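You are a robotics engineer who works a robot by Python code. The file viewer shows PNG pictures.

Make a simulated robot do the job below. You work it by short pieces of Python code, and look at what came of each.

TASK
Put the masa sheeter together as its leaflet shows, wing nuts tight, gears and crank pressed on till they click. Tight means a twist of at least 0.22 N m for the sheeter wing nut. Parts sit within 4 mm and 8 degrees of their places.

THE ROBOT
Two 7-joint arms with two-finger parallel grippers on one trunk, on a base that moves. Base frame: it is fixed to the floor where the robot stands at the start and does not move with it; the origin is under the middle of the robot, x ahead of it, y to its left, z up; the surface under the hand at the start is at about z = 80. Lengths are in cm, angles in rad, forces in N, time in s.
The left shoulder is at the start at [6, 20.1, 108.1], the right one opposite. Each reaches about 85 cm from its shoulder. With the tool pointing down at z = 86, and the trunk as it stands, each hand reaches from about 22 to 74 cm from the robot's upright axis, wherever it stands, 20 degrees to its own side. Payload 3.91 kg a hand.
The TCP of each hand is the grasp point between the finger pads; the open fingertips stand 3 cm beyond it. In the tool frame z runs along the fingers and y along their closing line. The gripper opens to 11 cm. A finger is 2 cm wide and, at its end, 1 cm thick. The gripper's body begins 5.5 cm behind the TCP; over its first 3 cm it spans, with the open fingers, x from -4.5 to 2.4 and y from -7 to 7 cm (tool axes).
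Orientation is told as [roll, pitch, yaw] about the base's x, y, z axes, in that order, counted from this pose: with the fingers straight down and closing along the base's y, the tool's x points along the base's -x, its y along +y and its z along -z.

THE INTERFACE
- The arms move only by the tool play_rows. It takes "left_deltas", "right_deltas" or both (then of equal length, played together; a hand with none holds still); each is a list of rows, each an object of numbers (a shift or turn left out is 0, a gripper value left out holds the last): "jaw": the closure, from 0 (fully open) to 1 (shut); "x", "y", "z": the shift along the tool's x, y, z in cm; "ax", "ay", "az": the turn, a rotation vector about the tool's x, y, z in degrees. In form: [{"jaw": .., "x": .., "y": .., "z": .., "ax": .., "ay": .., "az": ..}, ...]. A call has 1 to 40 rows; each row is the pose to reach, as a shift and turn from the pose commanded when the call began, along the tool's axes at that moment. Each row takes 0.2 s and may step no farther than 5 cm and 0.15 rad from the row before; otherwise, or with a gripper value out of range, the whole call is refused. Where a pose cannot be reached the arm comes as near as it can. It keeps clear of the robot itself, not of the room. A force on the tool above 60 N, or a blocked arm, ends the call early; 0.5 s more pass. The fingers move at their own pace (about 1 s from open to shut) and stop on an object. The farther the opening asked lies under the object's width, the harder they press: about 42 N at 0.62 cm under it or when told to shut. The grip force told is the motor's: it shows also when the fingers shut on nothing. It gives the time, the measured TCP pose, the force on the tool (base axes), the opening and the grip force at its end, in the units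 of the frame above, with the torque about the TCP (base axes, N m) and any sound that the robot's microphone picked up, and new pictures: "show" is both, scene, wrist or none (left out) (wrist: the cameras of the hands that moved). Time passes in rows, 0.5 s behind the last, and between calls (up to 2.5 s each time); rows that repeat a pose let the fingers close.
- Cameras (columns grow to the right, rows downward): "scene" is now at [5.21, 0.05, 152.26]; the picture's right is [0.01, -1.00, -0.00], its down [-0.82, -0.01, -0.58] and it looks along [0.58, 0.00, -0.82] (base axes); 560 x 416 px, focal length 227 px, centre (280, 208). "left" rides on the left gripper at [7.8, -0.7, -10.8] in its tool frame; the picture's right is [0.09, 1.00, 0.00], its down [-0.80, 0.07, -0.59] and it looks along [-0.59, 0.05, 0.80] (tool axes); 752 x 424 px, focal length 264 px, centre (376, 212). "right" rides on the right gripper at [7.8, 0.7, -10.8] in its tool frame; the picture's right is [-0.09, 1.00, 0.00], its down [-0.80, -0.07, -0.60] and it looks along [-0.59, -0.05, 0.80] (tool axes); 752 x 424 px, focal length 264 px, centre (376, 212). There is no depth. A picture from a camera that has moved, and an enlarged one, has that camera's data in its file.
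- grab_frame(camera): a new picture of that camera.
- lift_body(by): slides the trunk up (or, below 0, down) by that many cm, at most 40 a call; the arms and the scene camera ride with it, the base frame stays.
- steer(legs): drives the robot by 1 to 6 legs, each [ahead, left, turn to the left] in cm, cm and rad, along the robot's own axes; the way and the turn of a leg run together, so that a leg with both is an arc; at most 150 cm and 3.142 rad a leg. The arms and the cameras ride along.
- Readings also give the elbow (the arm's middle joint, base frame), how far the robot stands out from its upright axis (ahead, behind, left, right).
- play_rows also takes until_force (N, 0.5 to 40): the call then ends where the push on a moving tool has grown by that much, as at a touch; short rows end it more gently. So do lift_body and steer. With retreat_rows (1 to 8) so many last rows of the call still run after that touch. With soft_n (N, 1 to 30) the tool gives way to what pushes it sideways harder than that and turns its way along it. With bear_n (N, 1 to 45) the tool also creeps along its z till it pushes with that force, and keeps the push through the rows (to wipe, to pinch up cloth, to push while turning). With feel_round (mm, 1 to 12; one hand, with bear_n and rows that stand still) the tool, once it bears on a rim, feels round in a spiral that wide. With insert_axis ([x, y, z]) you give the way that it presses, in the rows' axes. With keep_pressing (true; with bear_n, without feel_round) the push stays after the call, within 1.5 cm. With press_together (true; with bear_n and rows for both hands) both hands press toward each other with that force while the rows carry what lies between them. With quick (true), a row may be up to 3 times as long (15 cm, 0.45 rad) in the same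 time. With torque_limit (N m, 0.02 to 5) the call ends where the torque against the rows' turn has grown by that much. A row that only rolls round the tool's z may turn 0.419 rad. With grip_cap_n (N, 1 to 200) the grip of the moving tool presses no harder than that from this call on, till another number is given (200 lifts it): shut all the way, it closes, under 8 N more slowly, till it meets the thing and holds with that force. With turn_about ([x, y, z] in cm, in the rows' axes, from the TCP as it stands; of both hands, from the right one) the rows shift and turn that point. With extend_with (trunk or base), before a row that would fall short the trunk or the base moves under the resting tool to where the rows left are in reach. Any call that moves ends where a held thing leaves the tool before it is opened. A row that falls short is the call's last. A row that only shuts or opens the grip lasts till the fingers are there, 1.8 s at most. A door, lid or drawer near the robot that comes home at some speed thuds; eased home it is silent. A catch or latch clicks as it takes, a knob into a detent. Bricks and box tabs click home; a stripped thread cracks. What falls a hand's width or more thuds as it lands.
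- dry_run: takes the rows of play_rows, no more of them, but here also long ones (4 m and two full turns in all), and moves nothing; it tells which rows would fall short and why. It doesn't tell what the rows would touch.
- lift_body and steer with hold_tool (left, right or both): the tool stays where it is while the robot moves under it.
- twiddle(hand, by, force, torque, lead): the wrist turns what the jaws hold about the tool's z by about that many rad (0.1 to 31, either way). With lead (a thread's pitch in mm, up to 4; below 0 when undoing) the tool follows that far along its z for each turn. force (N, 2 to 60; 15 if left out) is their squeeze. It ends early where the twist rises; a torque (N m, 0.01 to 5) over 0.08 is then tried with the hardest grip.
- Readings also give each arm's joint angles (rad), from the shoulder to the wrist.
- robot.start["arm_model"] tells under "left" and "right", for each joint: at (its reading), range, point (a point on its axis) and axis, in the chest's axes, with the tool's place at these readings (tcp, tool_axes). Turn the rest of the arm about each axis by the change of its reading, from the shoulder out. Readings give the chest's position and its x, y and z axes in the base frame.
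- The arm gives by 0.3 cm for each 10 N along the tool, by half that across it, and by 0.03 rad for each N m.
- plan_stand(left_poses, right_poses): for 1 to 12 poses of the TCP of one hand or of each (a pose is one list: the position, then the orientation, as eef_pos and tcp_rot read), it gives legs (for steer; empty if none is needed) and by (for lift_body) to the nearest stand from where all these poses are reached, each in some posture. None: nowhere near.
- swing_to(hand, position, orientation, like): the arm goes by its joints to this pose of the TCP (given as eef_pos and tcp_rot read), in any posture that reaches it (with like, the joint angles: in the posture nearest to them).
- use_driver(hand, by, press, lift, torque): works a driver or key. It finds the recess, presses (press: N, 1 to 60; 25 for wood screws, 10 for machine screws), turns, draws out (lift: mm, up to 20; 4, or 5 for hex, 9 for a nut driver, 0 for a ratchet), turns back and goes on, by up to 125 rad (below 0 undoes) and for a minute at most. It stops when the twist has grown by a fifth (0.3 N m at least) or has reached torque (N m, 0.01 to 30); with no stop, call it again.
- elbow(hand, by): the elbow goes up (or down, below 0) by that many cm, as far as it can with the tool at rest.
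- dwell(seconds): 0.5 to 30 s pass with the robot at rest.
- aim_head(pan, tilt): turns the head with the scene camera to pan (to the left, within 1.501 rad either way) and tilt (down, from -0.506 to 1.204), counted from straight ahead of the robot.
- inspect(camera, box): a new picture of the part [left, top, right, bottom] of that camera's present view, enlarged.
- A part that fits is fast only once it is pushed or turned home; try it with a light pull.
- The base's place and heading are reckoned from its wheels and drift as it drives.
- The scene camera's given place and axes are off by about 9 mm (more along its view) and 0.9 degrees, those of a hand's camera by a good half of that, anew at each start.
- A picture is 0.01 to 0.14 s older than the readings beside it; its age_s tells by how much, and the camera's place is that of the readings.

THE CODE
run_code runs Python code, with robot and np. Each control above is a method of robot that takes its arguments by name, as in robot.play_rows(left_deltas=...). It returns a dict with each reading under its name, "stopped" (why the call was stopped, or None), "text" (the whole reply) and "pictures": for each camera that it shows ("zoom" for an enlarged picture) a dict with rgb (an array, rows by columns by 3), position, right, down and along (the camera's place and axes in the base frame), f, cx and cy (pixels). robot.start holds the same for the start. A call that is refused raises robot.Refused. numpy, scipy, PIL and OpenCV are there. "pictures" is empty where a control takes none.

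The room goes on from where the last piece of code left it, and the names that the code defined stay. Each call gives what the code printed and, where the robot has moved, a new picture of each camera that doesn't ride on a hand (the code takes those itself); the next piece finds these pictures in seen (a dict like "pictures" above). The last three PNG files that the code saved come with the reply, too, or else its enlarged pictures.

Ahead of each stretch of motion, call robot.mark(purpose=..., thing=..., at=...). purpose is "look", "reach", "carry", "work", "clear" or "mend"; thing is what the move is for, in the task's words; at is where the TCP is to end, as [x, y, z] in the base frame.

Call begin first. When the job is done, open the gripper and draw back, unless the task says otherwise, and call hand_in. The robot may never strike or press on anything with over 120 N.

Request:
begin()

```text
The code runs in /workdir/runs/start0.
t: 0.0
left_eef_pos: [44.62, 16.78, 113.19]
left_tcp_rot: [-0.001, 0.0, 0.0]
left_force: [-0.7, -0.2, 0.4]
left_moment: [0.04, -0.02, -0.03]
left_gripper_width: 10.99
left_grasp_force: 0.0
left_joint angles: [-0.293, 0.318, 0.014, 1.552, -0.344, 1.391, 0.389]
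left_elbow: [15.63, 28.29, 139.31]
right_eef_pos: [40.79, -18.18, 121.13]
right_tcp_rot: [0.001, 0.002, -0.001]
right_force: [0.3, 0.4, -0.1]
right_moment: [0.02, -0.06, -0.01]
right_gripper_width: 10.98
right_grasp_force: 0.1
right_joint angles: [-0.147, 0.182, 0.267, 1.473, -0.368, 1.635, 0.417]
right_elbow: [12.09, -30.72, 139.52]
trunk travel left (down, up): [-52.5, 6.5]
robot x, y, heading: [-0.17, -0.27, 0.003]
stands out: [49.6, 28.7, 35.3, 38.2]
chest position: [0.11, -0.08, 108.04]
chest axes: [[1.0, 0.0, -0.0016], [0.0, 1.0, 0.0001], [0.0016, -0.0001, 1.0]]
head pan, tilt: [0.007, 0.956]
at 0 s; pictures: scene
```

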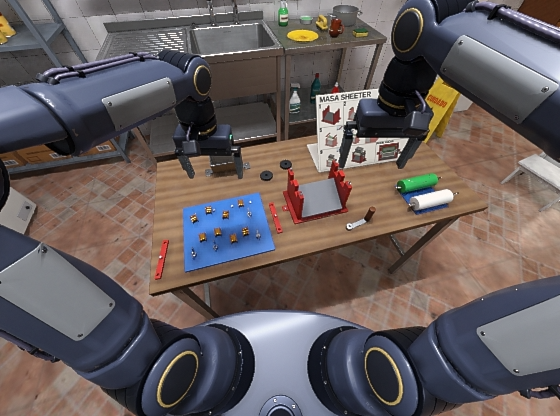

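```python
from PIL import Image
import json
print(robot.start.keys())
print(robot.start['arm_model'])
def save(p,name,scale=1):
    im=Image.fromarray(np.asarray(p['rgb']).astype(np.uint8))
    if scale!=1: im=im.resize((int(im.width*scale),int(im.height*scale)),Image.LANCZOS)
    im.save(name)
r=robot.grab_frame(camera='left'); print(r['pictures'].keys()); L0=r['pictures']['left']; save(L0,'l.png',1.5)
r=robot.grab_frame(camera='right'); R0=r['pictures']['right']; save(R0,'r.png',1.5)
r=robot.inspect(camera='scene',box=[305,85,415,175]); Z=r['pictures']['zoom']; save(Z,'z.png'); print({k:v for k,v in Z.items() if k!='rgb'}, Z['rgb'].shape)
```

```text
dict_keys(['stopped', 'text', 't', 'left_eef_pos', 'left_tcp_rot', 'left_force', 'left_moment', 'left_gripper_width', 'left_grasp_force', 'left_joint angles', 'left_elbow', 'right_eef_pos', 'right_tcp_rot', 'right_force', 'right_moment', 'right_gripper_width', 'right_grasp_force', 'right_joint angles', 'right_elbow', 'trunk travel left (down, up)', 'robot x, y, heading', 'stands out', 'chest position', 'chest axes', 'head pan, tilt', 'pictures', 'arm_model'])
{'left': {'at': [-0.29339, 0.31748, 0.01361, 1.5523, -0.34331, 1.39155, 0.38868], 'range': [[-2.25147, 2.25147], [-1.46608, 2.05949], [-2.56563, 2.56563], [0.03491, 2.6529], [-2.86234, 2.86234], [-2.00713, 2.00713], [-3.00197, 3.00197]], 'point': [[5.85, 14.63, -15.09], [5.83, 20.15, 0.03], [8.85, 22.59, 9.4], [15.88, 28.3, 31.26], [24.98, 24.57, 29.5], [44.31, 16.66, 25.76], [44.32, 16.66, 18.76]], 'axis': [[-0.0015, 0.343, 0.9394], [0.2897, 0.8992, -0.3279], [-0.2974, -0.241, -0.9238], [0.3021, 0.8942, -0.3305], [-0.9111, 0.3728, 0.176], [0.3789, 0.9255, 0.0009], [-0.0024, 0.0001, 1.0]], 'slides': [False, False, False, False, False, False, False], 'tcp': [44.36, 16.66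, 5.26], 'tool_axes': [[-1.0, -0.0001, -0.0024], [-0.0001, 1.0, -0.0001], [0.0024, -0.0001, -1.0]]}, 'right': {'at': [-0.14731, 0.18169, 0.26756, 1.47306, -0.36757, 1.63502, 0.41783], 'range': [[-2.25147, 2.25147], [-1.46608, 2.05949], [-2.56563, 2.56563], [0.03491, 2.6529], [-2.86234, 2.86234], [-2.00713, 2.00713], [-3.00197, 3.00197]], 'point': [[5.85, -14.62, -15.09], [5.83, -20.13, 0.03], [7.63, -23.3, 9.5], [11.82, -30.69, 31.58], [20.93, -26.66, 32.24], [40.29, -18.1, 33.65], [40.31, -18.09, 26.65]], 'axis': [[0.0015, 0.3428, -0.9394], [-0.1472, 0.9292, 0.3389], [0.1773, -0.3123, 0.9333], [-0.3993, 0.8439, 0.3582], [0.9125, 0.4036, 0.0664], [-0.4045, 0.9145, -0.0004], [0.0022, 0.0005, -1.0]], 'slides': [False, False, False, False, False, False, False], 'tcp': [40.34, -18.09, 13.15], 'tool_axes': [[-1.0, 0.0014, -0.0022], [0.0014, 1.0, 0.0005], [0.0022, 0.0005, -1.0]]}}
dict_keys(['left'])
{'position': array([5.2100e+00, 5.0000e-02, 1.5226e+02]), 'right': array([ 7.4e-03, -1.0e+00, -1.0e-04]), 'down': array([-0.818 , -0.006 , -0.5751]), 'along': array([ 0.5751,  0.0043, -0.8181]), 'f': 1049.7, 'cx': -89.8, 'cy': 568.5, 'age_s': 0.087} (416, 560, 3)
at 0 s; pictures: l.png, r.png, z.png
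```

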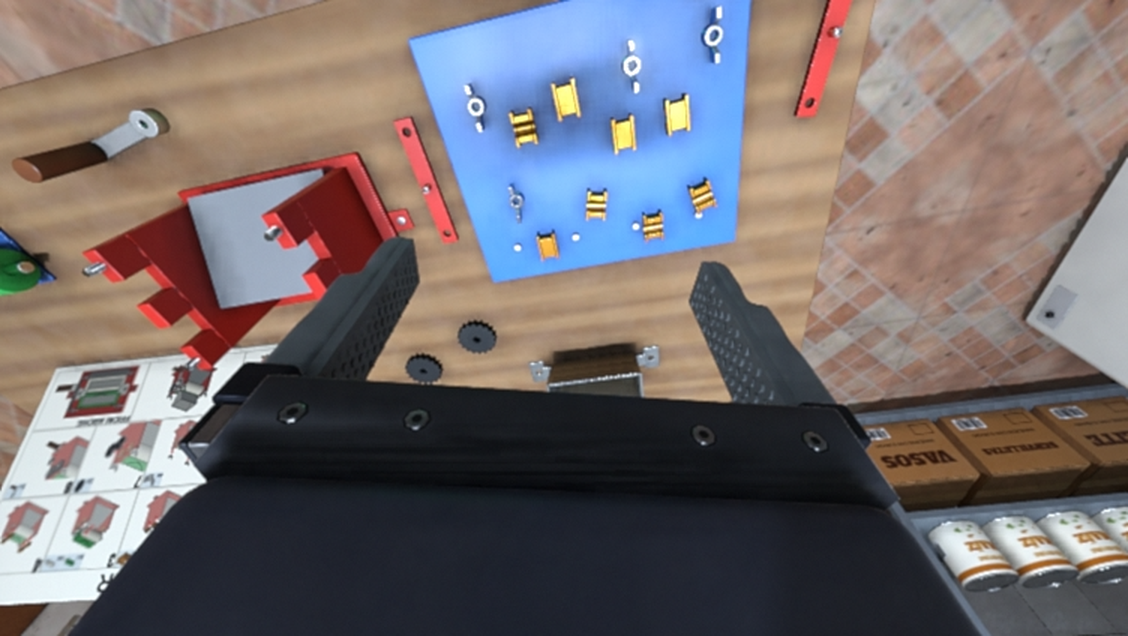

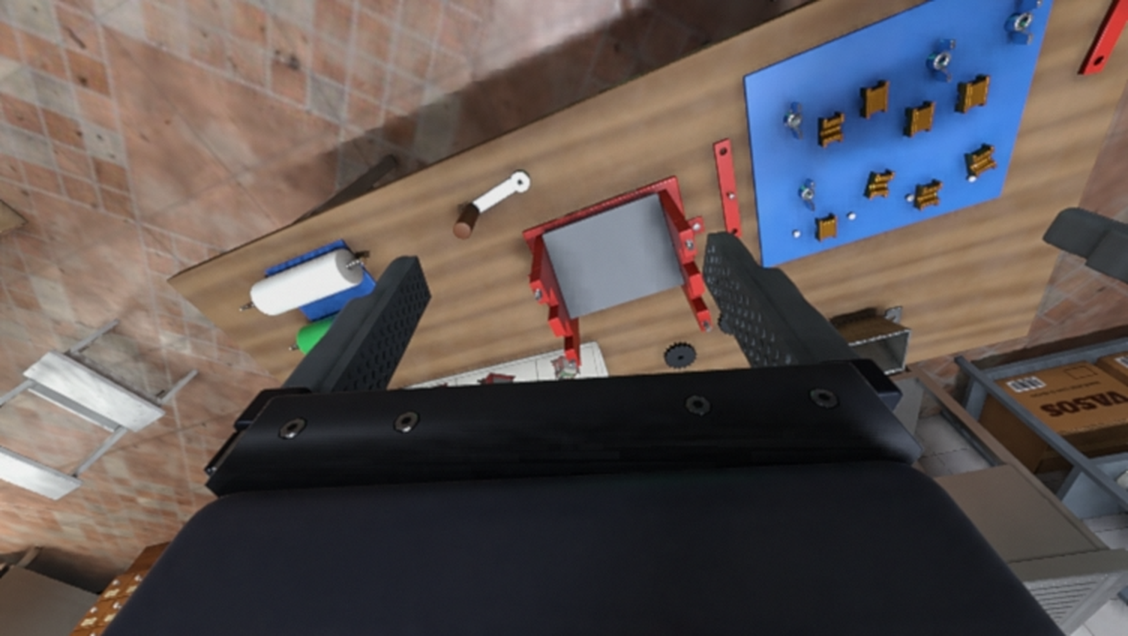

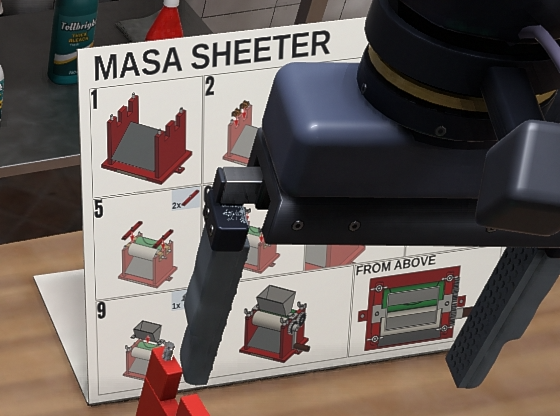

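```python
def zoom(cam,box,name=None,rot=False,scale=1):
    r=robot.inspect(camera=cam,box=list(box)); Z=r['pictures']['zoom']
    if name:
        im=Image.fromarray(np.asarray(Z['rgb']).astype(np.uint8))
        if scale!=1: im=im.resize((int(im.width*scale),int(im.height*scale)),Image.LANCZOS)
        if rot: im=im.rotate(180)
        im.save(name)
    return Z
Z1=zoom('left',[0,225,200,405],'a.png',True,1.5);print(Z1['rgb'].shape)
Z2=zoom('scene',[275,155,365,230],'b.png',scale=2)
Z3=zoom('scene',[175,185,295,275],'c.png',scale=2)
```

```text
(424, 752, 3)
at 0 s; pictures: a.png, b.png, c.png
```

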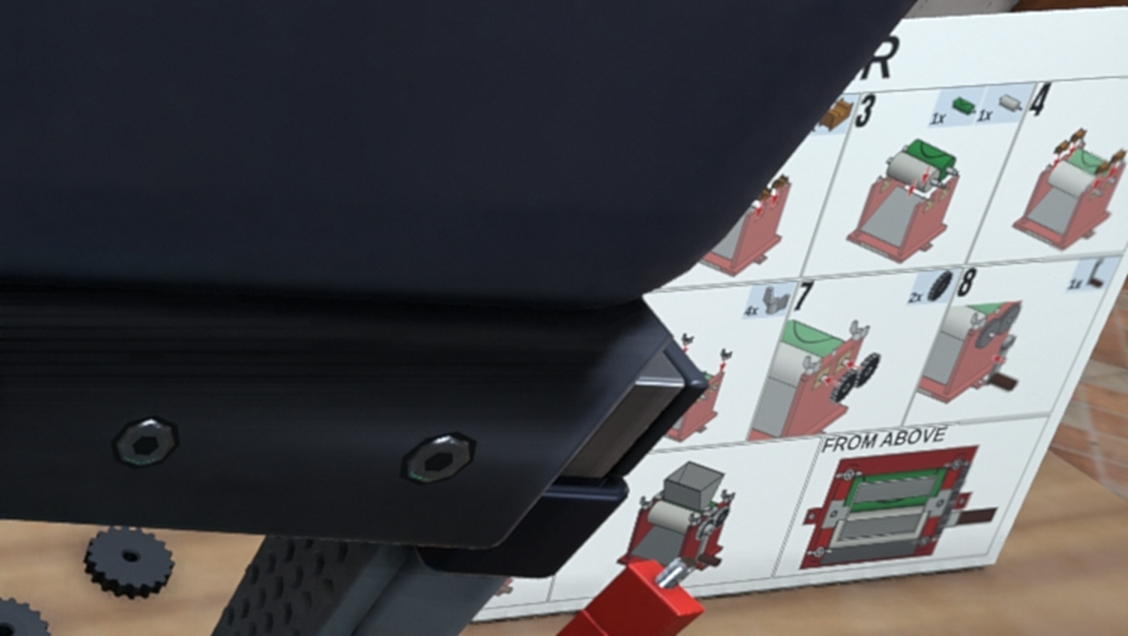

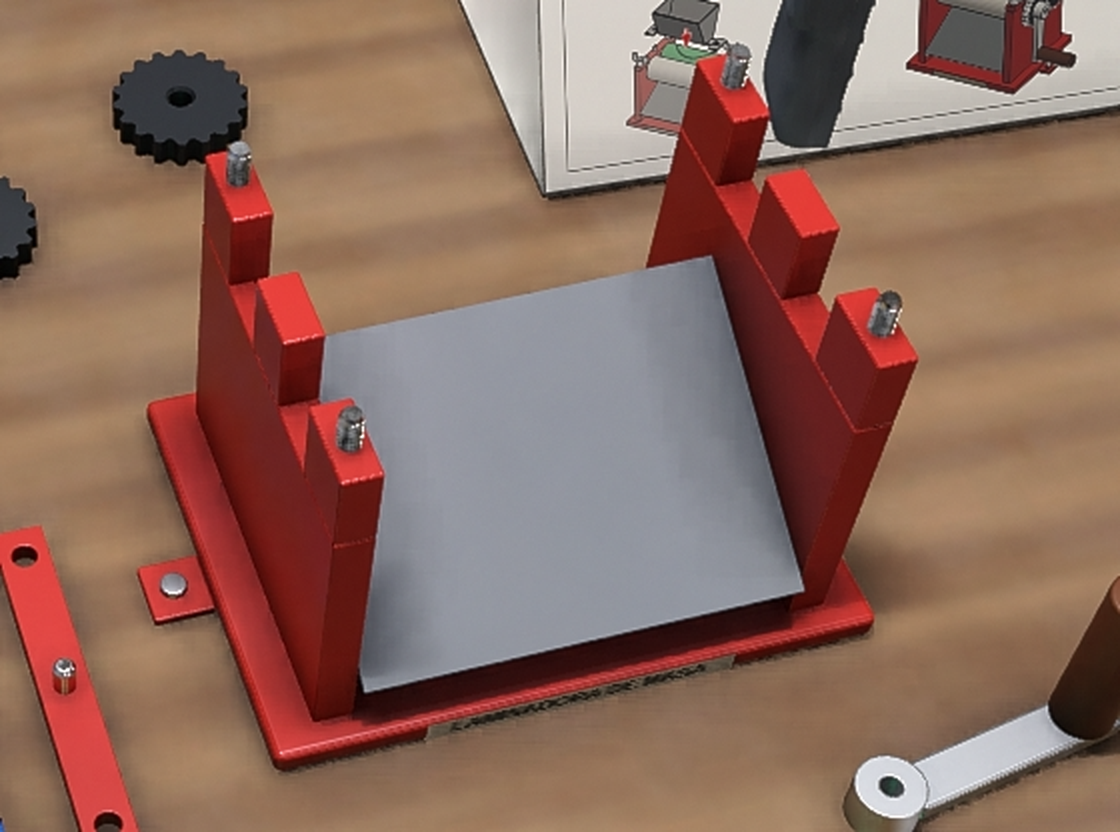

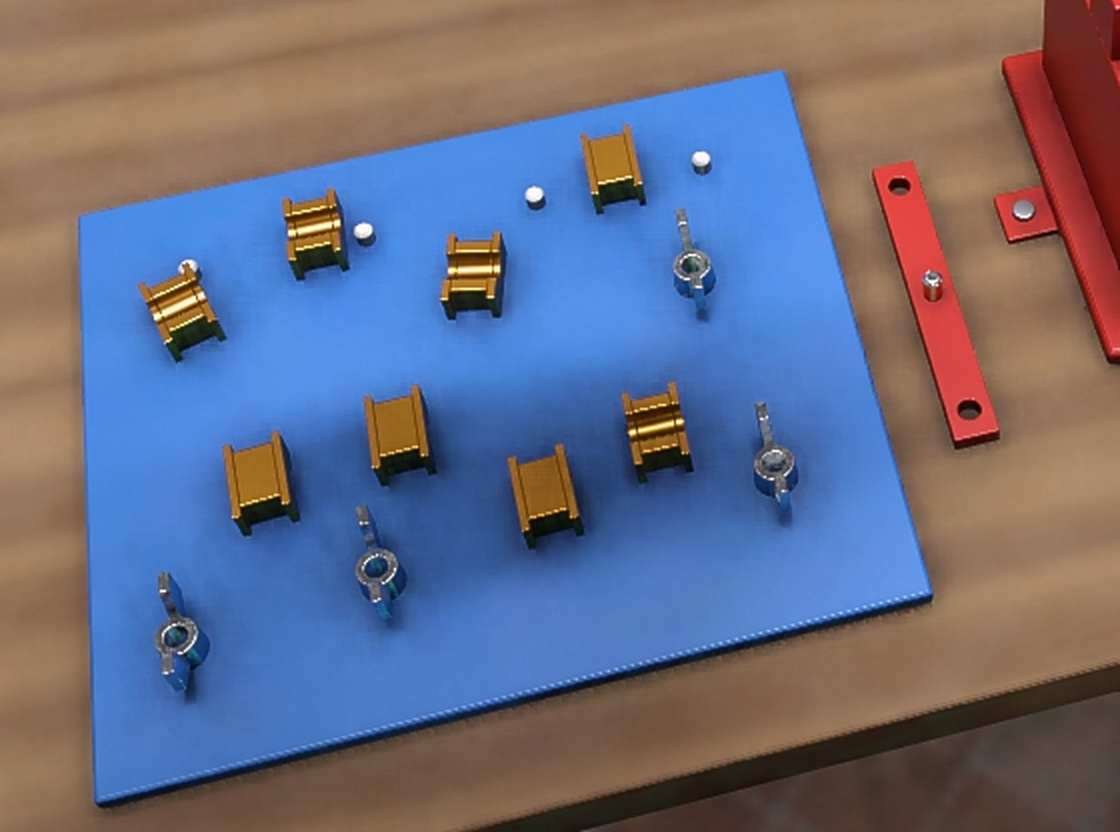

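```python
zoom('left',[0,325,125,396],'a.png',True,1.7)
zoom('left',[0,280,125,351],'b.png',True,1.7)
zoom('left',[20,235,145,306],'c.png',True,1.7)
```

```text
at 0 s; pictures: a.png, b.png, c.png
```

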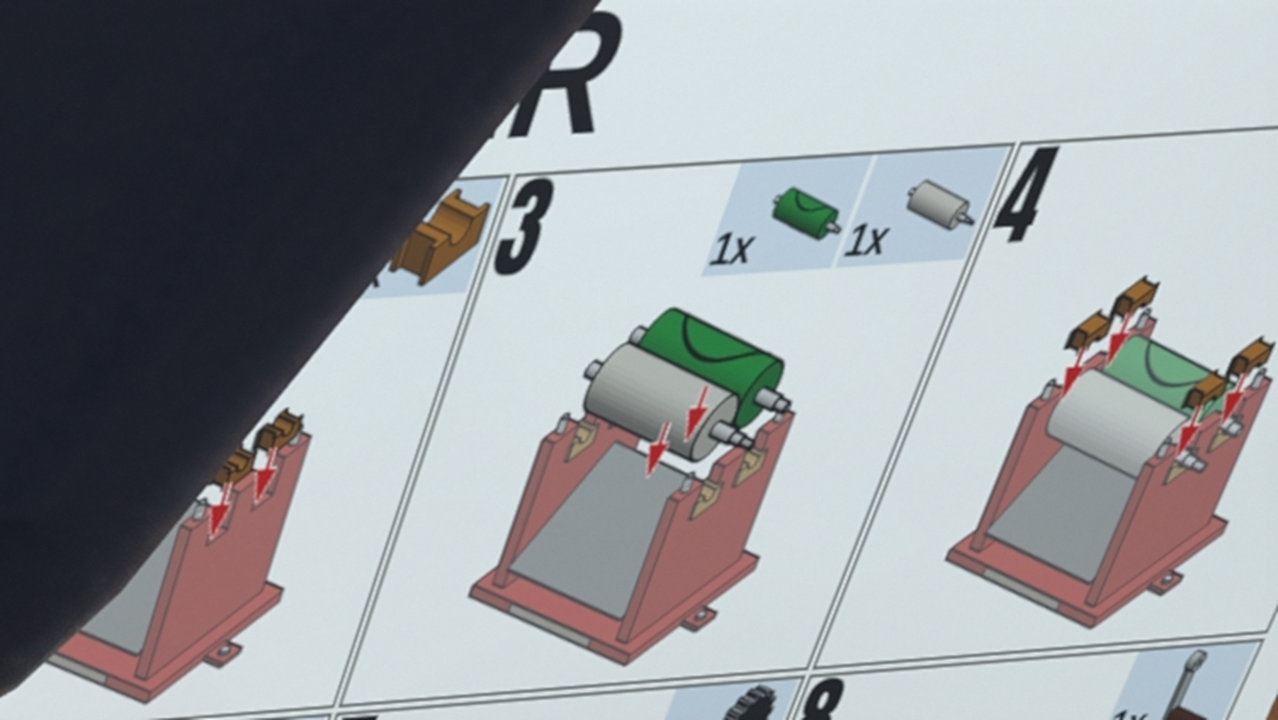

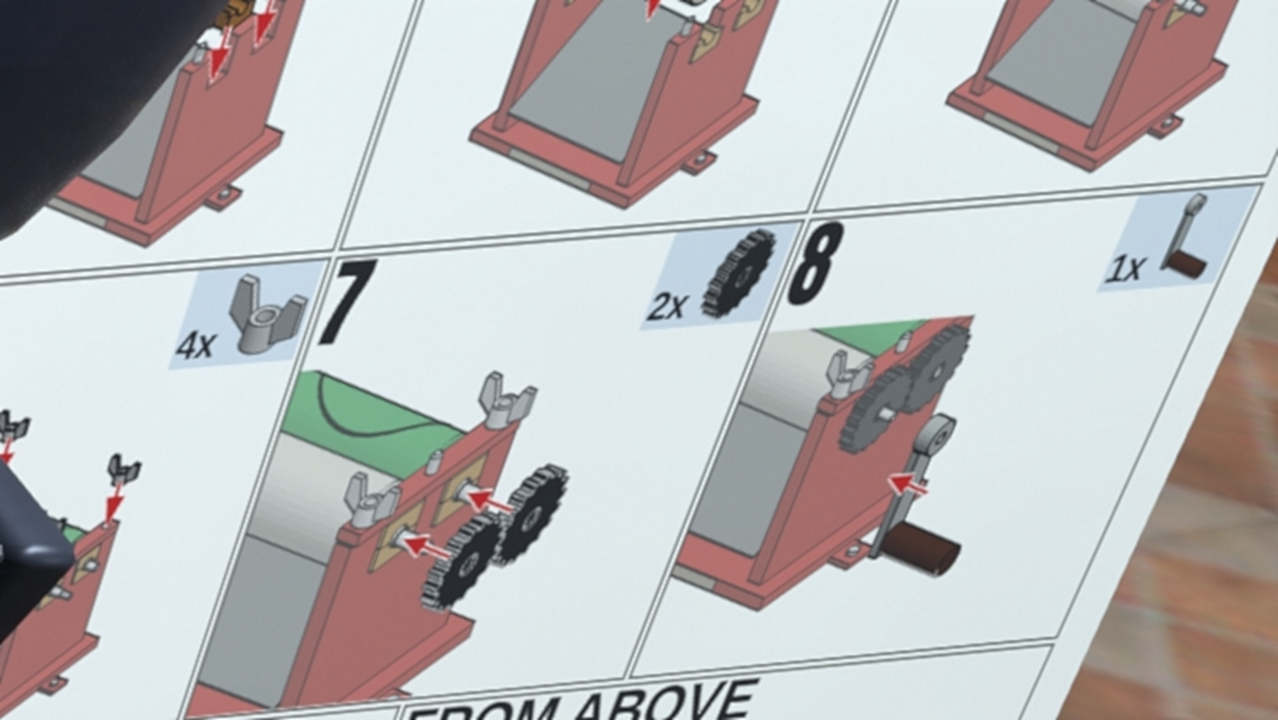

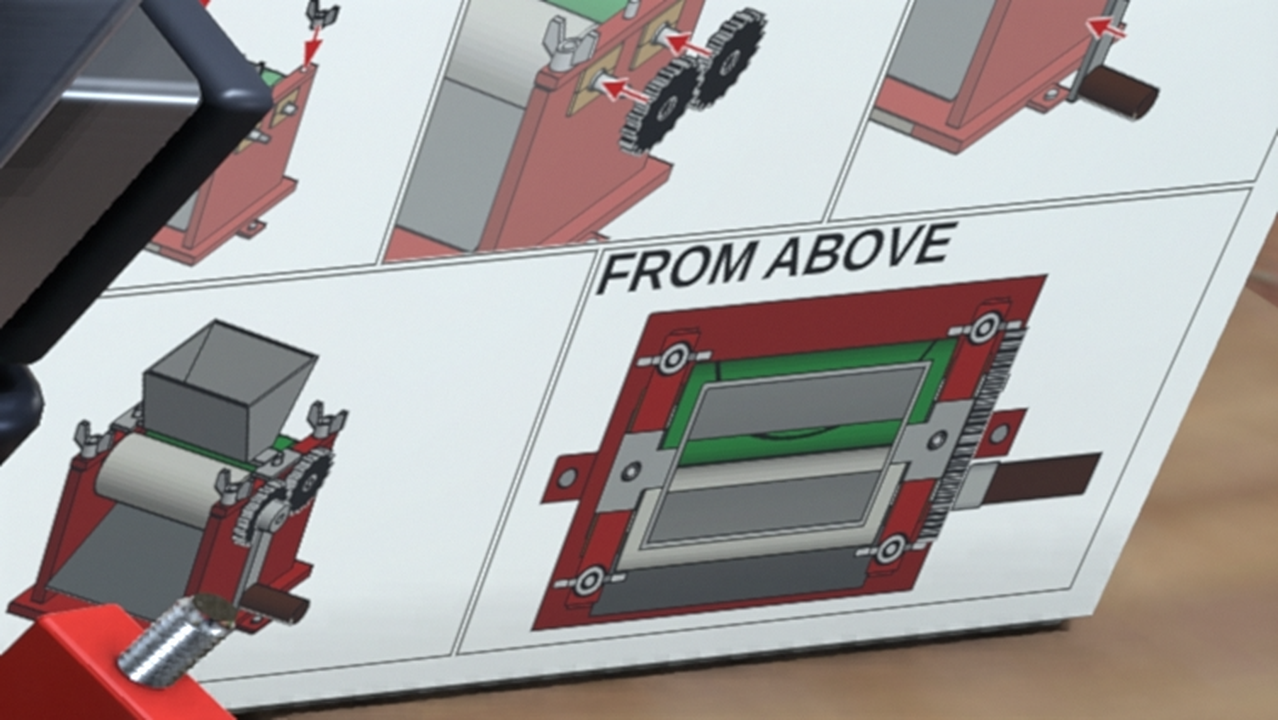

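```python
zoom('scene',[385,160,478,229],'a.png',False,2)
zoom('scene',[200,135,293,204],'b.png',False,2)
zoom('scene',[312,100,405,169],'c.png',False,2.5)
```

```text
at 0 s; pictures: a.png, b.png, c.png
```

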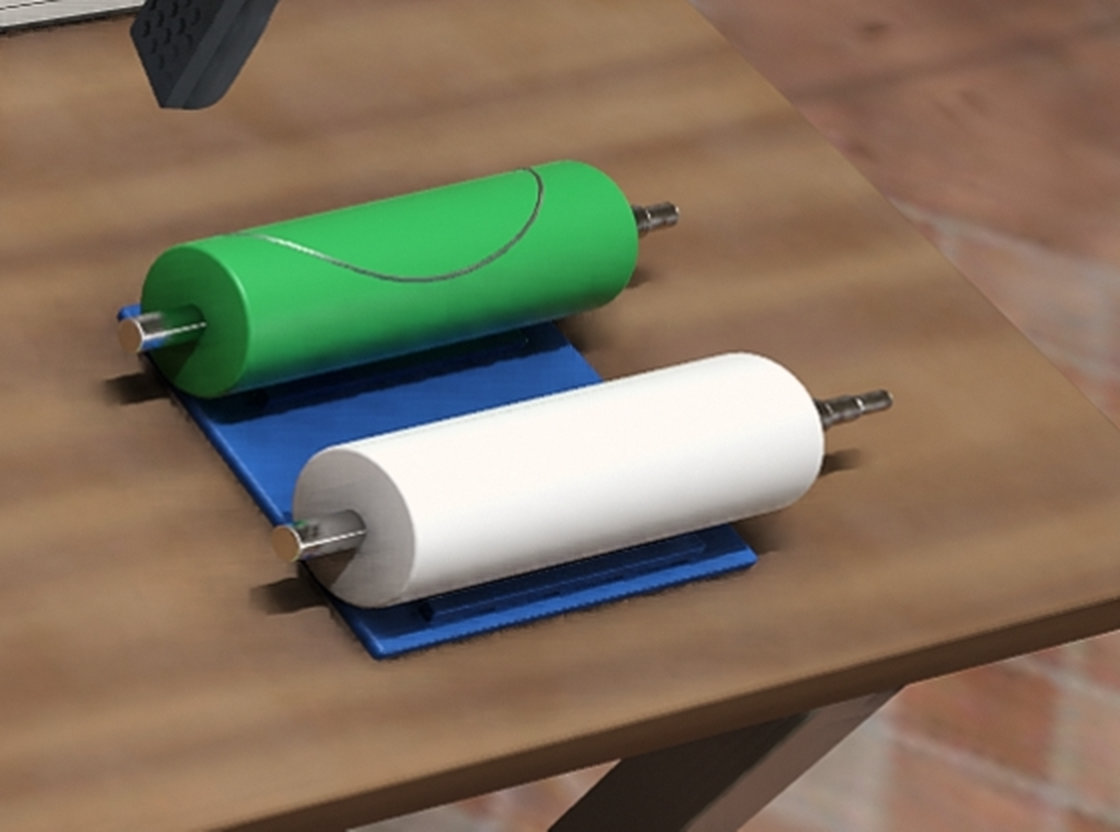

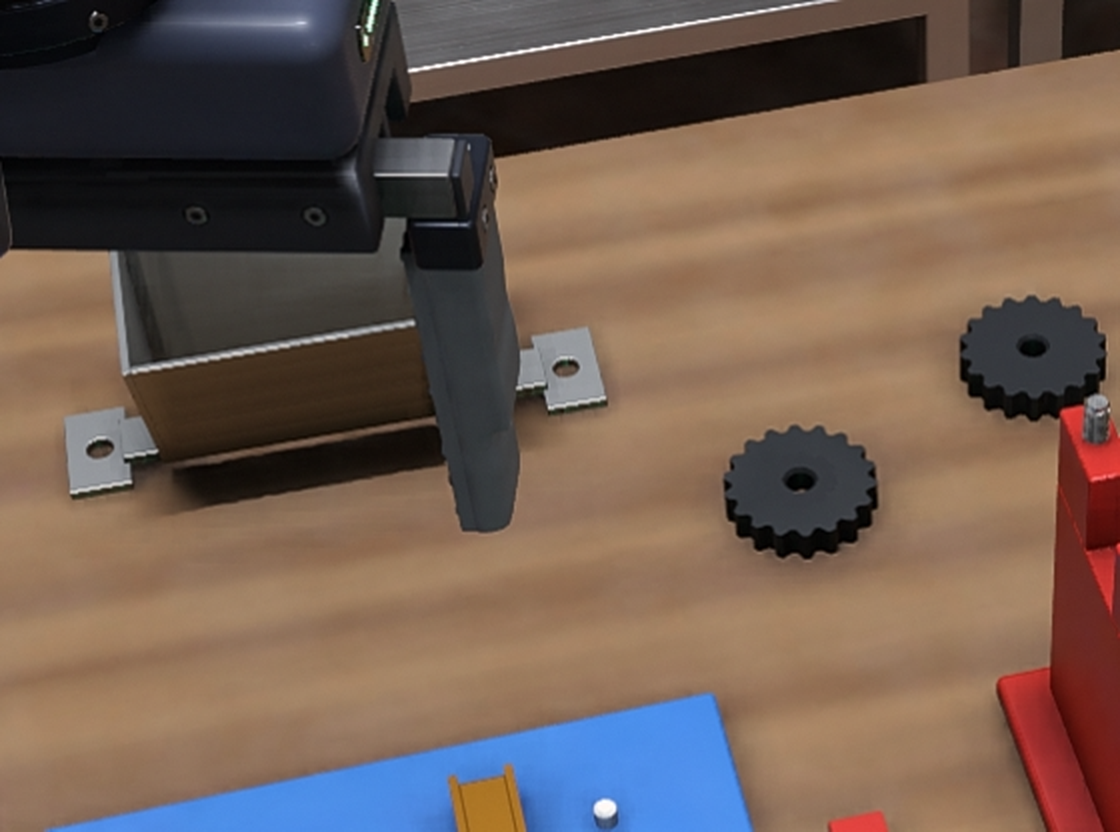

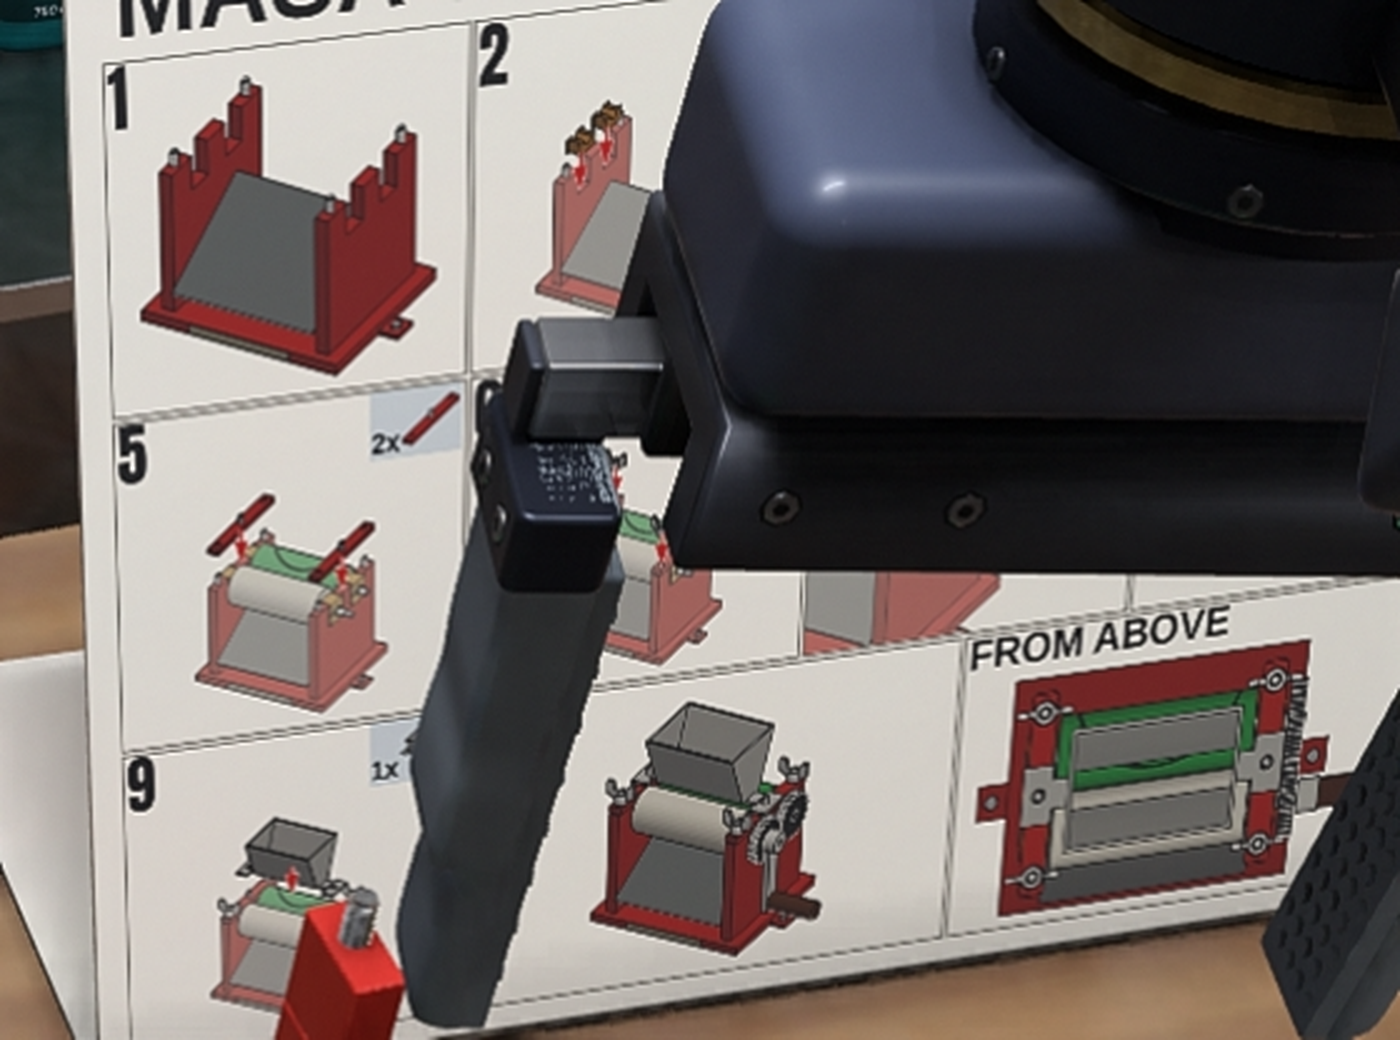

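```python
from scipy.spatial.transform import Rotation as Rot
from scipy.optimize import least_squares
import cv2, pickle
from PIL import ImageDraw
np.set_printoptions(precision=3,suppress=True,linewidth=160)
R0m=np.diag([-1.,1,-1])
def rpy2R(rpy): return Rot.from_euler('xyz',rpy).as_matrix()@R0m
def R2rpy(R): return Rot.from_matrix(R@R0m).as_euler('xyz')
V={}
last={'r':robot.start}
def view(key,cam,box=None,name=None,scale=None,show=True):
    if box is None:
        r=robot.grab_frame(camera=cam); Z=r['pictures'][cam]
    else:
        r=robot.inspect(camera=cam,box=[float(b) for b in box]); Z=r['pictures']['zoom']
    if scale is None: scale=2 if cam=='scene' else 1.5
    im=Image.fromarray(np.asarray(Z['rgb']).astype(np.uint8))
    im=im.resize((int(im.width*scale),int(im.height*scale)),Image.LANCZOS)
    v=dict(cam=cam,P=np.array(Z['position'],float),R=np.array([Z['right'],Z['down'],Z['along']],float).T,f=Z['f']*scale,cx=Z['cx']*scale,cy=Z['cy']*scale,im=im,box=box,read={k:x for k,x in r.items() if k not in('pictures',)})
    U,_,Wt=np.linalg.svd(v['R']); v['R']=U@Wt
    V[key]=v
    if show: im.save(name or key+'.png')
    return v
v=view('s_fr','scene',[272,160,365,229])
print(v['read'].keys(), v['f'],v['cx'],v['cy'])
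v=view('l_fr','left',[50,90,290,250])
print(v['f'],v['cx'],v['cy'],v['P'],v['R'])
v=view('r_fr','right',[290,105,530,255])
print(v['f'],v['cx'],v['cy'],v['P'],v['R'])
print(v['read']['text'])
```

```text
dict_keys(['stopped', 'text', '6.02 times; it has an f, cx and cy of its own']) 2735.0 96.4 578.6
1050.6 1382.85 484.95000000000005 [ 37.02  15.96 124.1 ] [[-0.089  0.802  0.591]
 [ 0.996  0.071  0.053]
 [ 0.001  0.594 -0.805]]
1120.65 419.84999999999997 453.75 [ 32.81 -17.51 131.94] [[ 0.09   0.802  0.591]
 [ 0.996 -0.073 -0.054]
 [-0.     0.593 -0.805]]
2.83 times; it has an f, cx and cy of its own
at 0 s; pictures: s_fr.png, l_fr.png, r_fr.png
```

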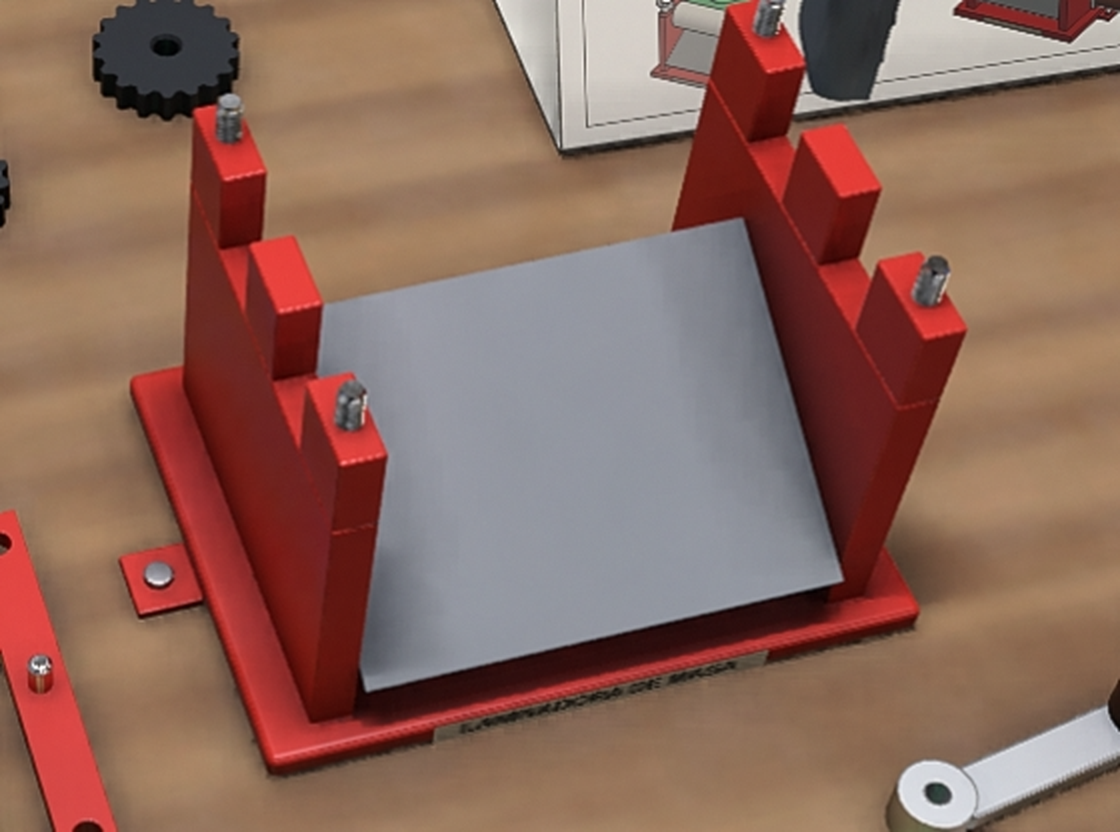

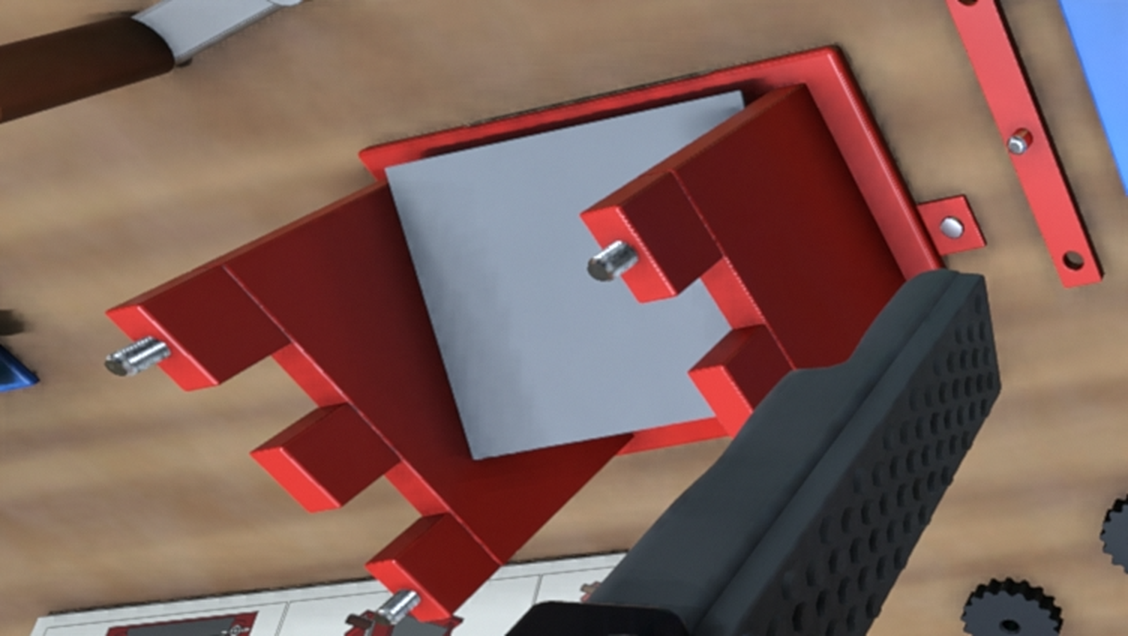

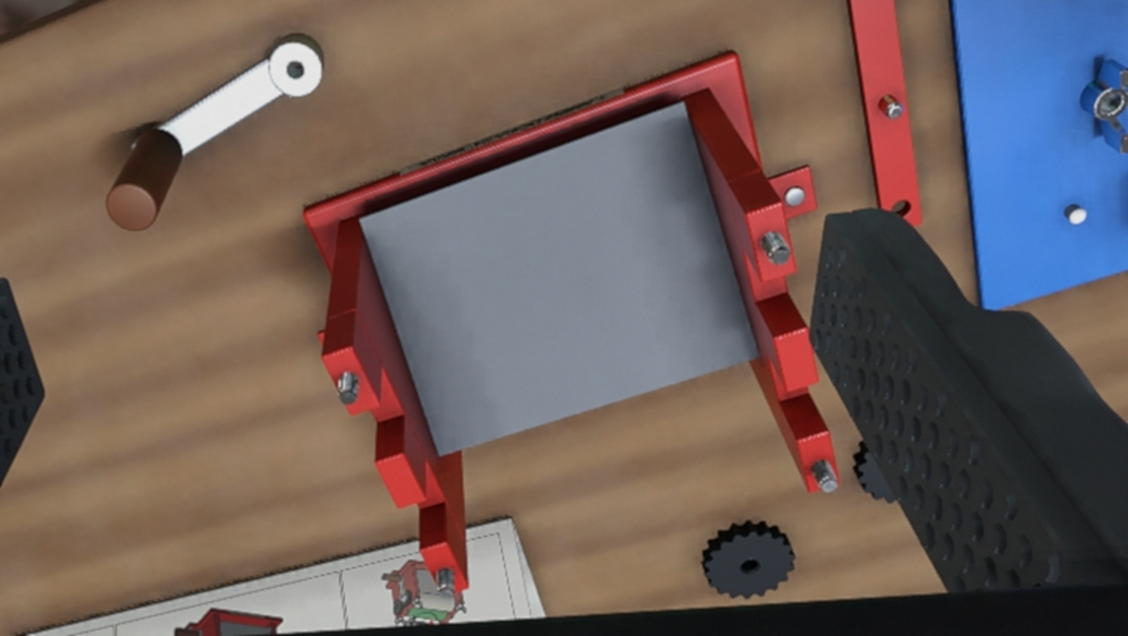

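```python
v=view('s_mat','scene',[150,180,290,285])
v=view('l_mat','left',[250,0,580,195])
v=view('r_mat','right',[465,0,752,185])
```

```text
at 0 s; pictures: s_mat.png, l_mat.png, r_mat.png
```

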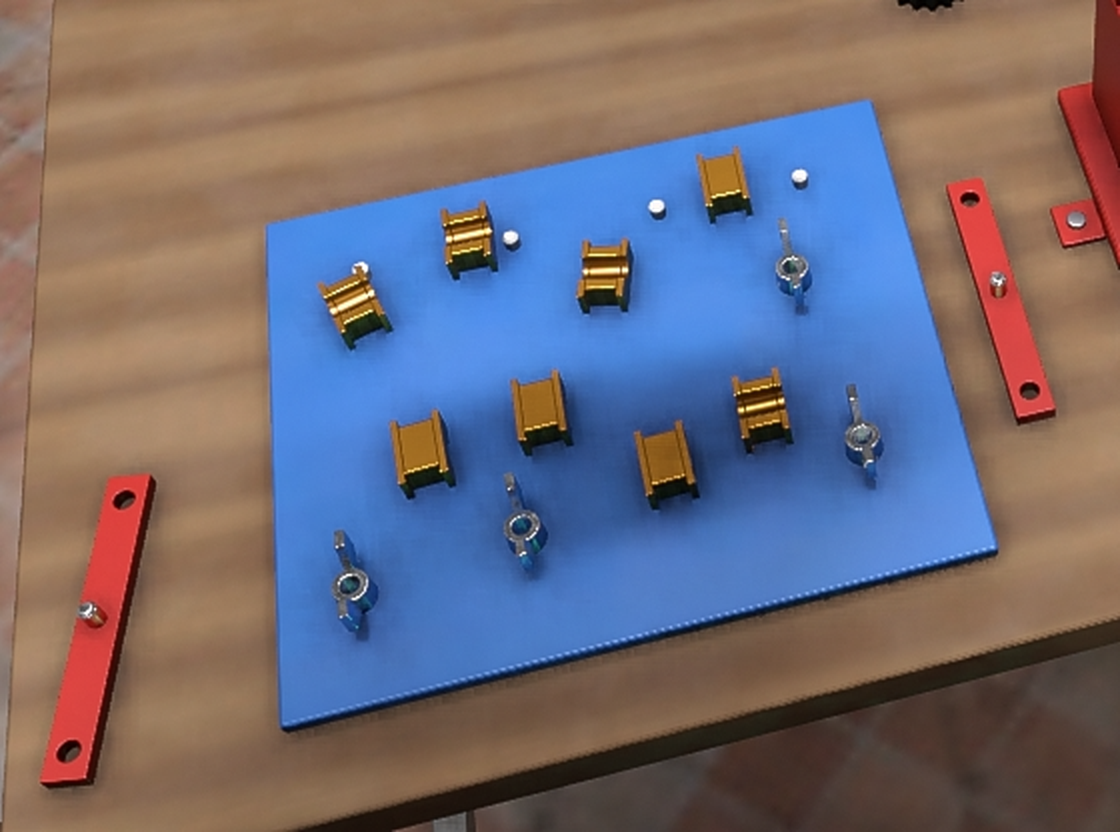

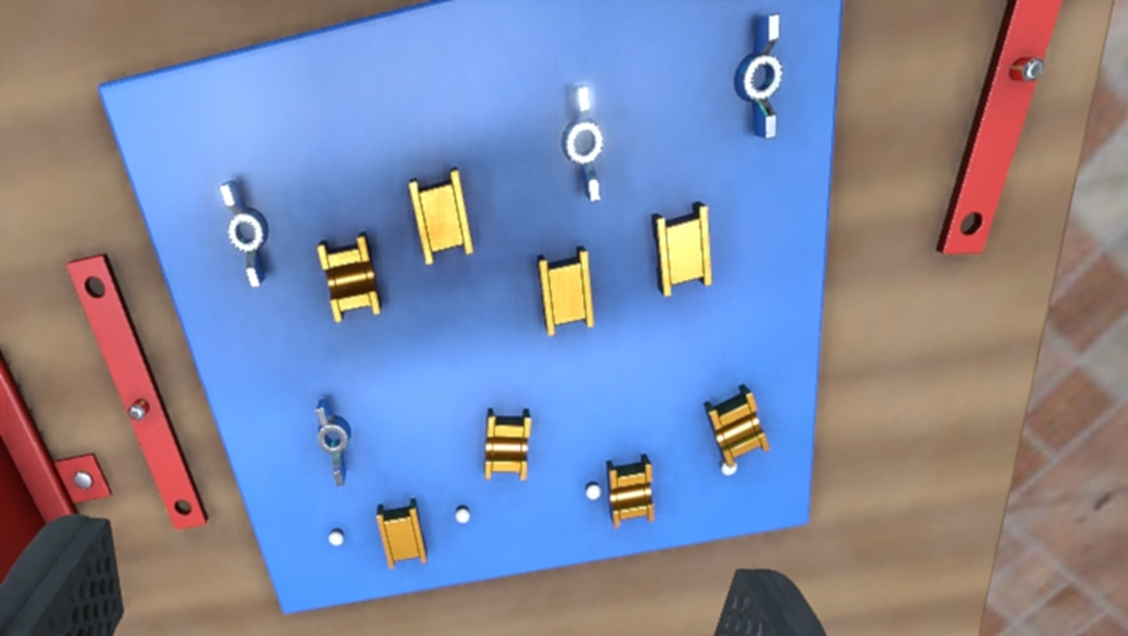

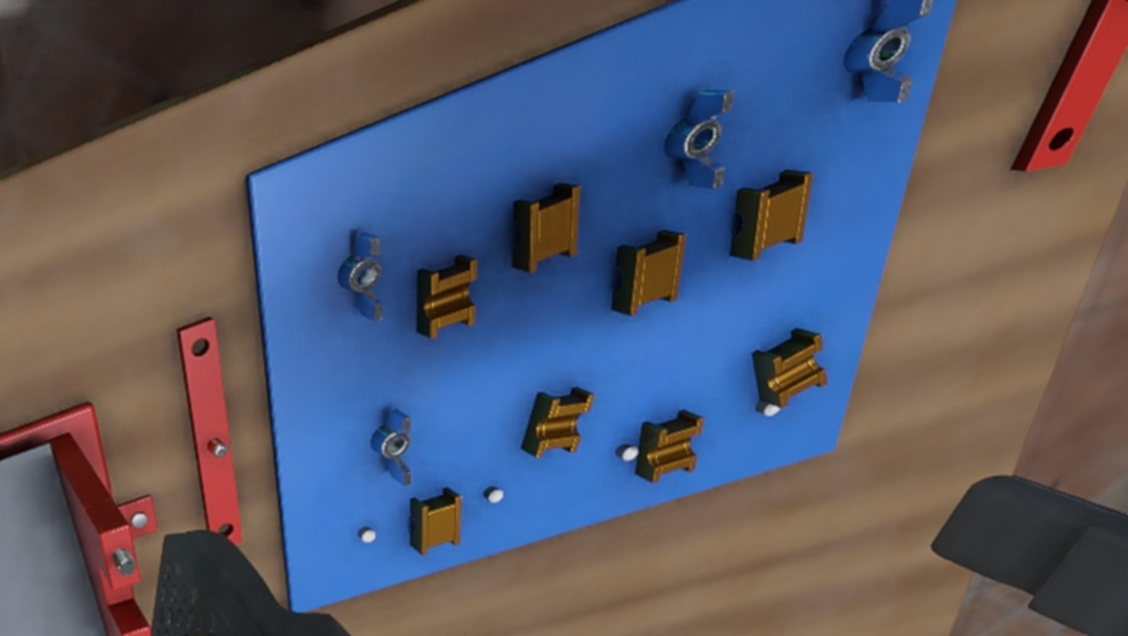

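```python
OBS=[]
def add(k,**pts):
    for n,p in pts.items(): OBS.append((k,n,np.array(p,float)))
add('s_mat',mFL=(266,224),mFR=(870,100),mNR=(997,549),p1=(800,176),p2=(657,207),p3=(511,238),p4=(362,267),b1F=(969,198),b1N=(1029,390),b1P=(997,279),b2F=(124,498),b2P=(86,610),lug=(1076,219),n1=(792,268),n2=(862,436),n3=(522,525),n4=(350,584))
add('l_mat',mNR=(100,87),mFR=(284,612),mFL=(808,523),p1=(336,539),p2=(462,516),p3=(593,492),p4=(729,468),b1N=(95,287),b1F=(183,507),b1P=(136,411),b2F=(971,223),b2P=(1034,69),lug=(83,480),n1=(333,437),n2=(246,232),n3=(584,142),n4=(763,77))
add('r_mat',mNR=(250,176),mFR=(291,611),mFL=(834,449),p1=(368,536),p2=(495,495),p3=(629,453),p4=(771,409),b1N=(200,347),b1F=(226,530),b1P=(219,450),b2F=(1061,139),lug=(139,520),n1=(396,443),n2=(366,275),n3=(703,138),n4=(890,47))
add('s_fr',cNL=(367,691),cNR=(843,581),cFR=(744,219),sNL=(352,391),sFL=(230,103),sNR=(937,266),crank=(937,792),g2=(166,45),lug=(158,573),RM_ni=(837,195),RM_no=(881,186),RM_fi=(802,133),RM_fo=(843,125),LM_no=(277,311),LM_ni=(322,303),LM_fi=(295,236),LM_fo=(250,243),RN_ni=(921,339),RN_no=(966,329),LN_no=(338,465),LN_ni=(387,456))
add('l_fr',cNL=(741,91),cNR=(385,169),cFR=(474,459),sNL=(599,267),sNR=(117,365),g2=(1010,626),lug=(952,227),RM_no=(250,454),RM_ni=(281,447),RM_fo=(310,513),RM_fi=(341,507),LM_ni=(688,372),LM_no=(722,365),RN_no=(106,313),RN_ni=(136,306),LN_ni=(580,214),LN_no=(619,206))
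add('r_fr',cNL=(683,101),cNR=(360,218),cFR=(440,456),sNL=(779,254),sNR=(347,394),sFL=(829,484),crank=(295,70),g2=(749,566),lug=(794,196),RM_no=(375,461),RM_fo=(397,508),RM_fi=(426,501),LM_fi=(786,392),LM_fo=(818,383),LM_no=(807,328),RN_no=(322,355),LN_no=(782,202))
CAL={c:np.zeros(6) for c in('scene','left','right')}
def campose(v,cal=None):
    c=(cal or CAL)[v['cam']]
    return v['P']+v['R']@c[:3], v['R']@Rot.from_rotvec(c[3:]).as_matrix()
def proj(v,X,cal=None):
    if isinstance(v,str): v=V[v]
    P,R=campose(v,cal); q=(np.asarray(X,float)-P)@R
    return np.stack([v['cx']+v['f']*q[...,0]/q[...,2],v['cy']+v['f']*q[...,1]/q[...,2]],-1)
def ray(v,p,cal=None):
    if isinstance(v,str): v=V[v]
    P,R=campose(v,cal); d=R@np.array([(p[0]-v['cx'])/v['f'],(p[1]-v['cy'])/v['f'],1]); return P,d/np.linalg.norm(d)
def onz(v,p,z):
    P,d=ray(v,p); return P+d*(z-P[2])/d[2]
def tri(lst):
    A=np.zeros((3,3));b=np.zeros(3)
    for k,p in lst:
        P,d=ray(k,p); M=np.eye(3)-np.outer(d,d); A+=M; b+=M@P
    return np.linalg.solve(A,b)
def BA(flat=()):
    names=sorted({n for _,n,_ in OBS if sum(1 for o in OBS if o[1]==n)>1})
    X0=np.array([tri([(k,p) for k,m,p in OBS if m==n]) for n in names])
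    ob=[o for o in OBS if o[1] in names]; idx={n:i for i,n in enumerate(names)}
    cams=['scene','left','right']
    sig={'scene':[.5,.5,.8,.01,.01,.01],'left':[.3,.3,.45,.006,.006,.006],'right':[.3,.3,.45,.006,.006,.006]}
    def res(x):
        cal={c:x[6*i:6*i+6] for i,c in enumerate(cams)}; X=x[18:].reshape(-1,3)
        r=[(proj(k,X[idx[n]],cal)-p)/1.2 for k,n,p in ob]
        r+= [cal[c]/np.array(sig[c]) for c in cams]
        for g in flat:
            z=np.array([X[idx[n],2] for n in g]); r.append((z-z.mean())/0.02)
        return np.concatenate(r)
    s=least_squares(res,np.concatenate([CAL[c] for c in cams]+[X0.ravel()]),loss='soft_l1')
    for i,c in enumerate(cams): CAL[c]=s.x[6*i:6*i+6]
    X=s.x[18:].reshape(-1,3); r=s.fun[:2*len(ob)].reshape(-1,2)*1.2
    print('rms',np.sqrt((r**2).mean()),[(o[0],o[1],e.round(1)) for o,e in zip(ob,r) if np.abs(e).max()>2.5]); print(CAL)
    return {n:X[idx[n]] for n in names}
FLAT=[['p1','p2','p3','p4'],['mFL','mFR','mNR'],['b1F','b1N','b2F'],['n1','n2','n3','n4'],['sNL','sNR','sFL'],['RM_ni','RM_no','RM_fi','RM_fo','LM_no','LM_ni','LM_fi','LM_fo','RN_ni','RN_no','LN_no','LN_ni']]
PT=BA(FLAT)
for n,x in PT.items(): print(n,x)
```

```text
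rms 0.6237605504815686 [('l_fr', 'RN_ni', array([ 3.1, -1.2]))]
{'scene': array([-0.054,  0.241,  0.651,  0.01 , -0.003, -0.004]), 'left': array([ 0.048, -0.11 , -0.113, -0.002, -0.003,  0.005]), 'right': array([-0.044,  0.244, -0.035,  0.004,  0.002, -0.001])}
LM_fi [59.118 -4.905 93.736]
LM_fo [58.825 -3.624 93.735]
LM_ni [56.551 -5.592 93.734]
LM_no [56.205 -4.353 93.74 ]
LN_ni [51.135 -7.138 93.731]
LN_no [50.789 -5.849 93.736]
RM_fi [ 63.437 -19.987  93.731]
RM_fo [ 63.796 -21.259  93.728]
RM_ni [ 60.839 -20.679  93.743]
RM_no [ 61.233 -21.975  93.734]
RN_ni [ 55.427 -22.242  93.745]
RN_no [ 55.808 -23.494  93.732]
b1F [57.727  3.996 80.655]
b1N [46.923  0.905 80.653]
b1P [52.29   2.427 81.682]
b2F [41.011 40.386 80.651]
b2P [35.404 39.895 81.571]
cFR [ 64.98  -19.487  88.409]
cNL [50.648 -7.43  82.923]
cNR [ 54.863 -22.318  82.989]
crank [ 48.174 -24.473  81.523]
g2 [80.447 -1.566 80.974]
lug [56.692 -1.243 80.471]
mFL [55.908 38.151 80.456]
mFR [64.021  9.256 80.455]
mNR [39.152  2.207 80.455]
n1 [52.709 12.108 81.856]
n2 [43.832  8.234 81.858]
n3 [39.322 22.381 81.86 ]
n4 [36.547 29.077 81.858]
p1 [58.599 12.314 81.244]
p2 [56.643 19.061 81.244]
p3 [54.734 25.807 81.243]
p4 [52.888 32.572 81.246]
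sFL [63.042 -3.064 95.096]
sNL [52.201 -6.159 95.094]
sNR [ 56.879 -22.543  95.096]
at 0 s; pictures: none, as the robot has not moved
```

```python
v=view('s_ro','scene',[385,160,478,229])
v=view('r_ro','right',[145,145,280,245])
v=view('l_cr','left',[0,55,130,135])
```

```text
at 0 s; pictures: s_ro.png, r_ro.png, l_cr.png
```

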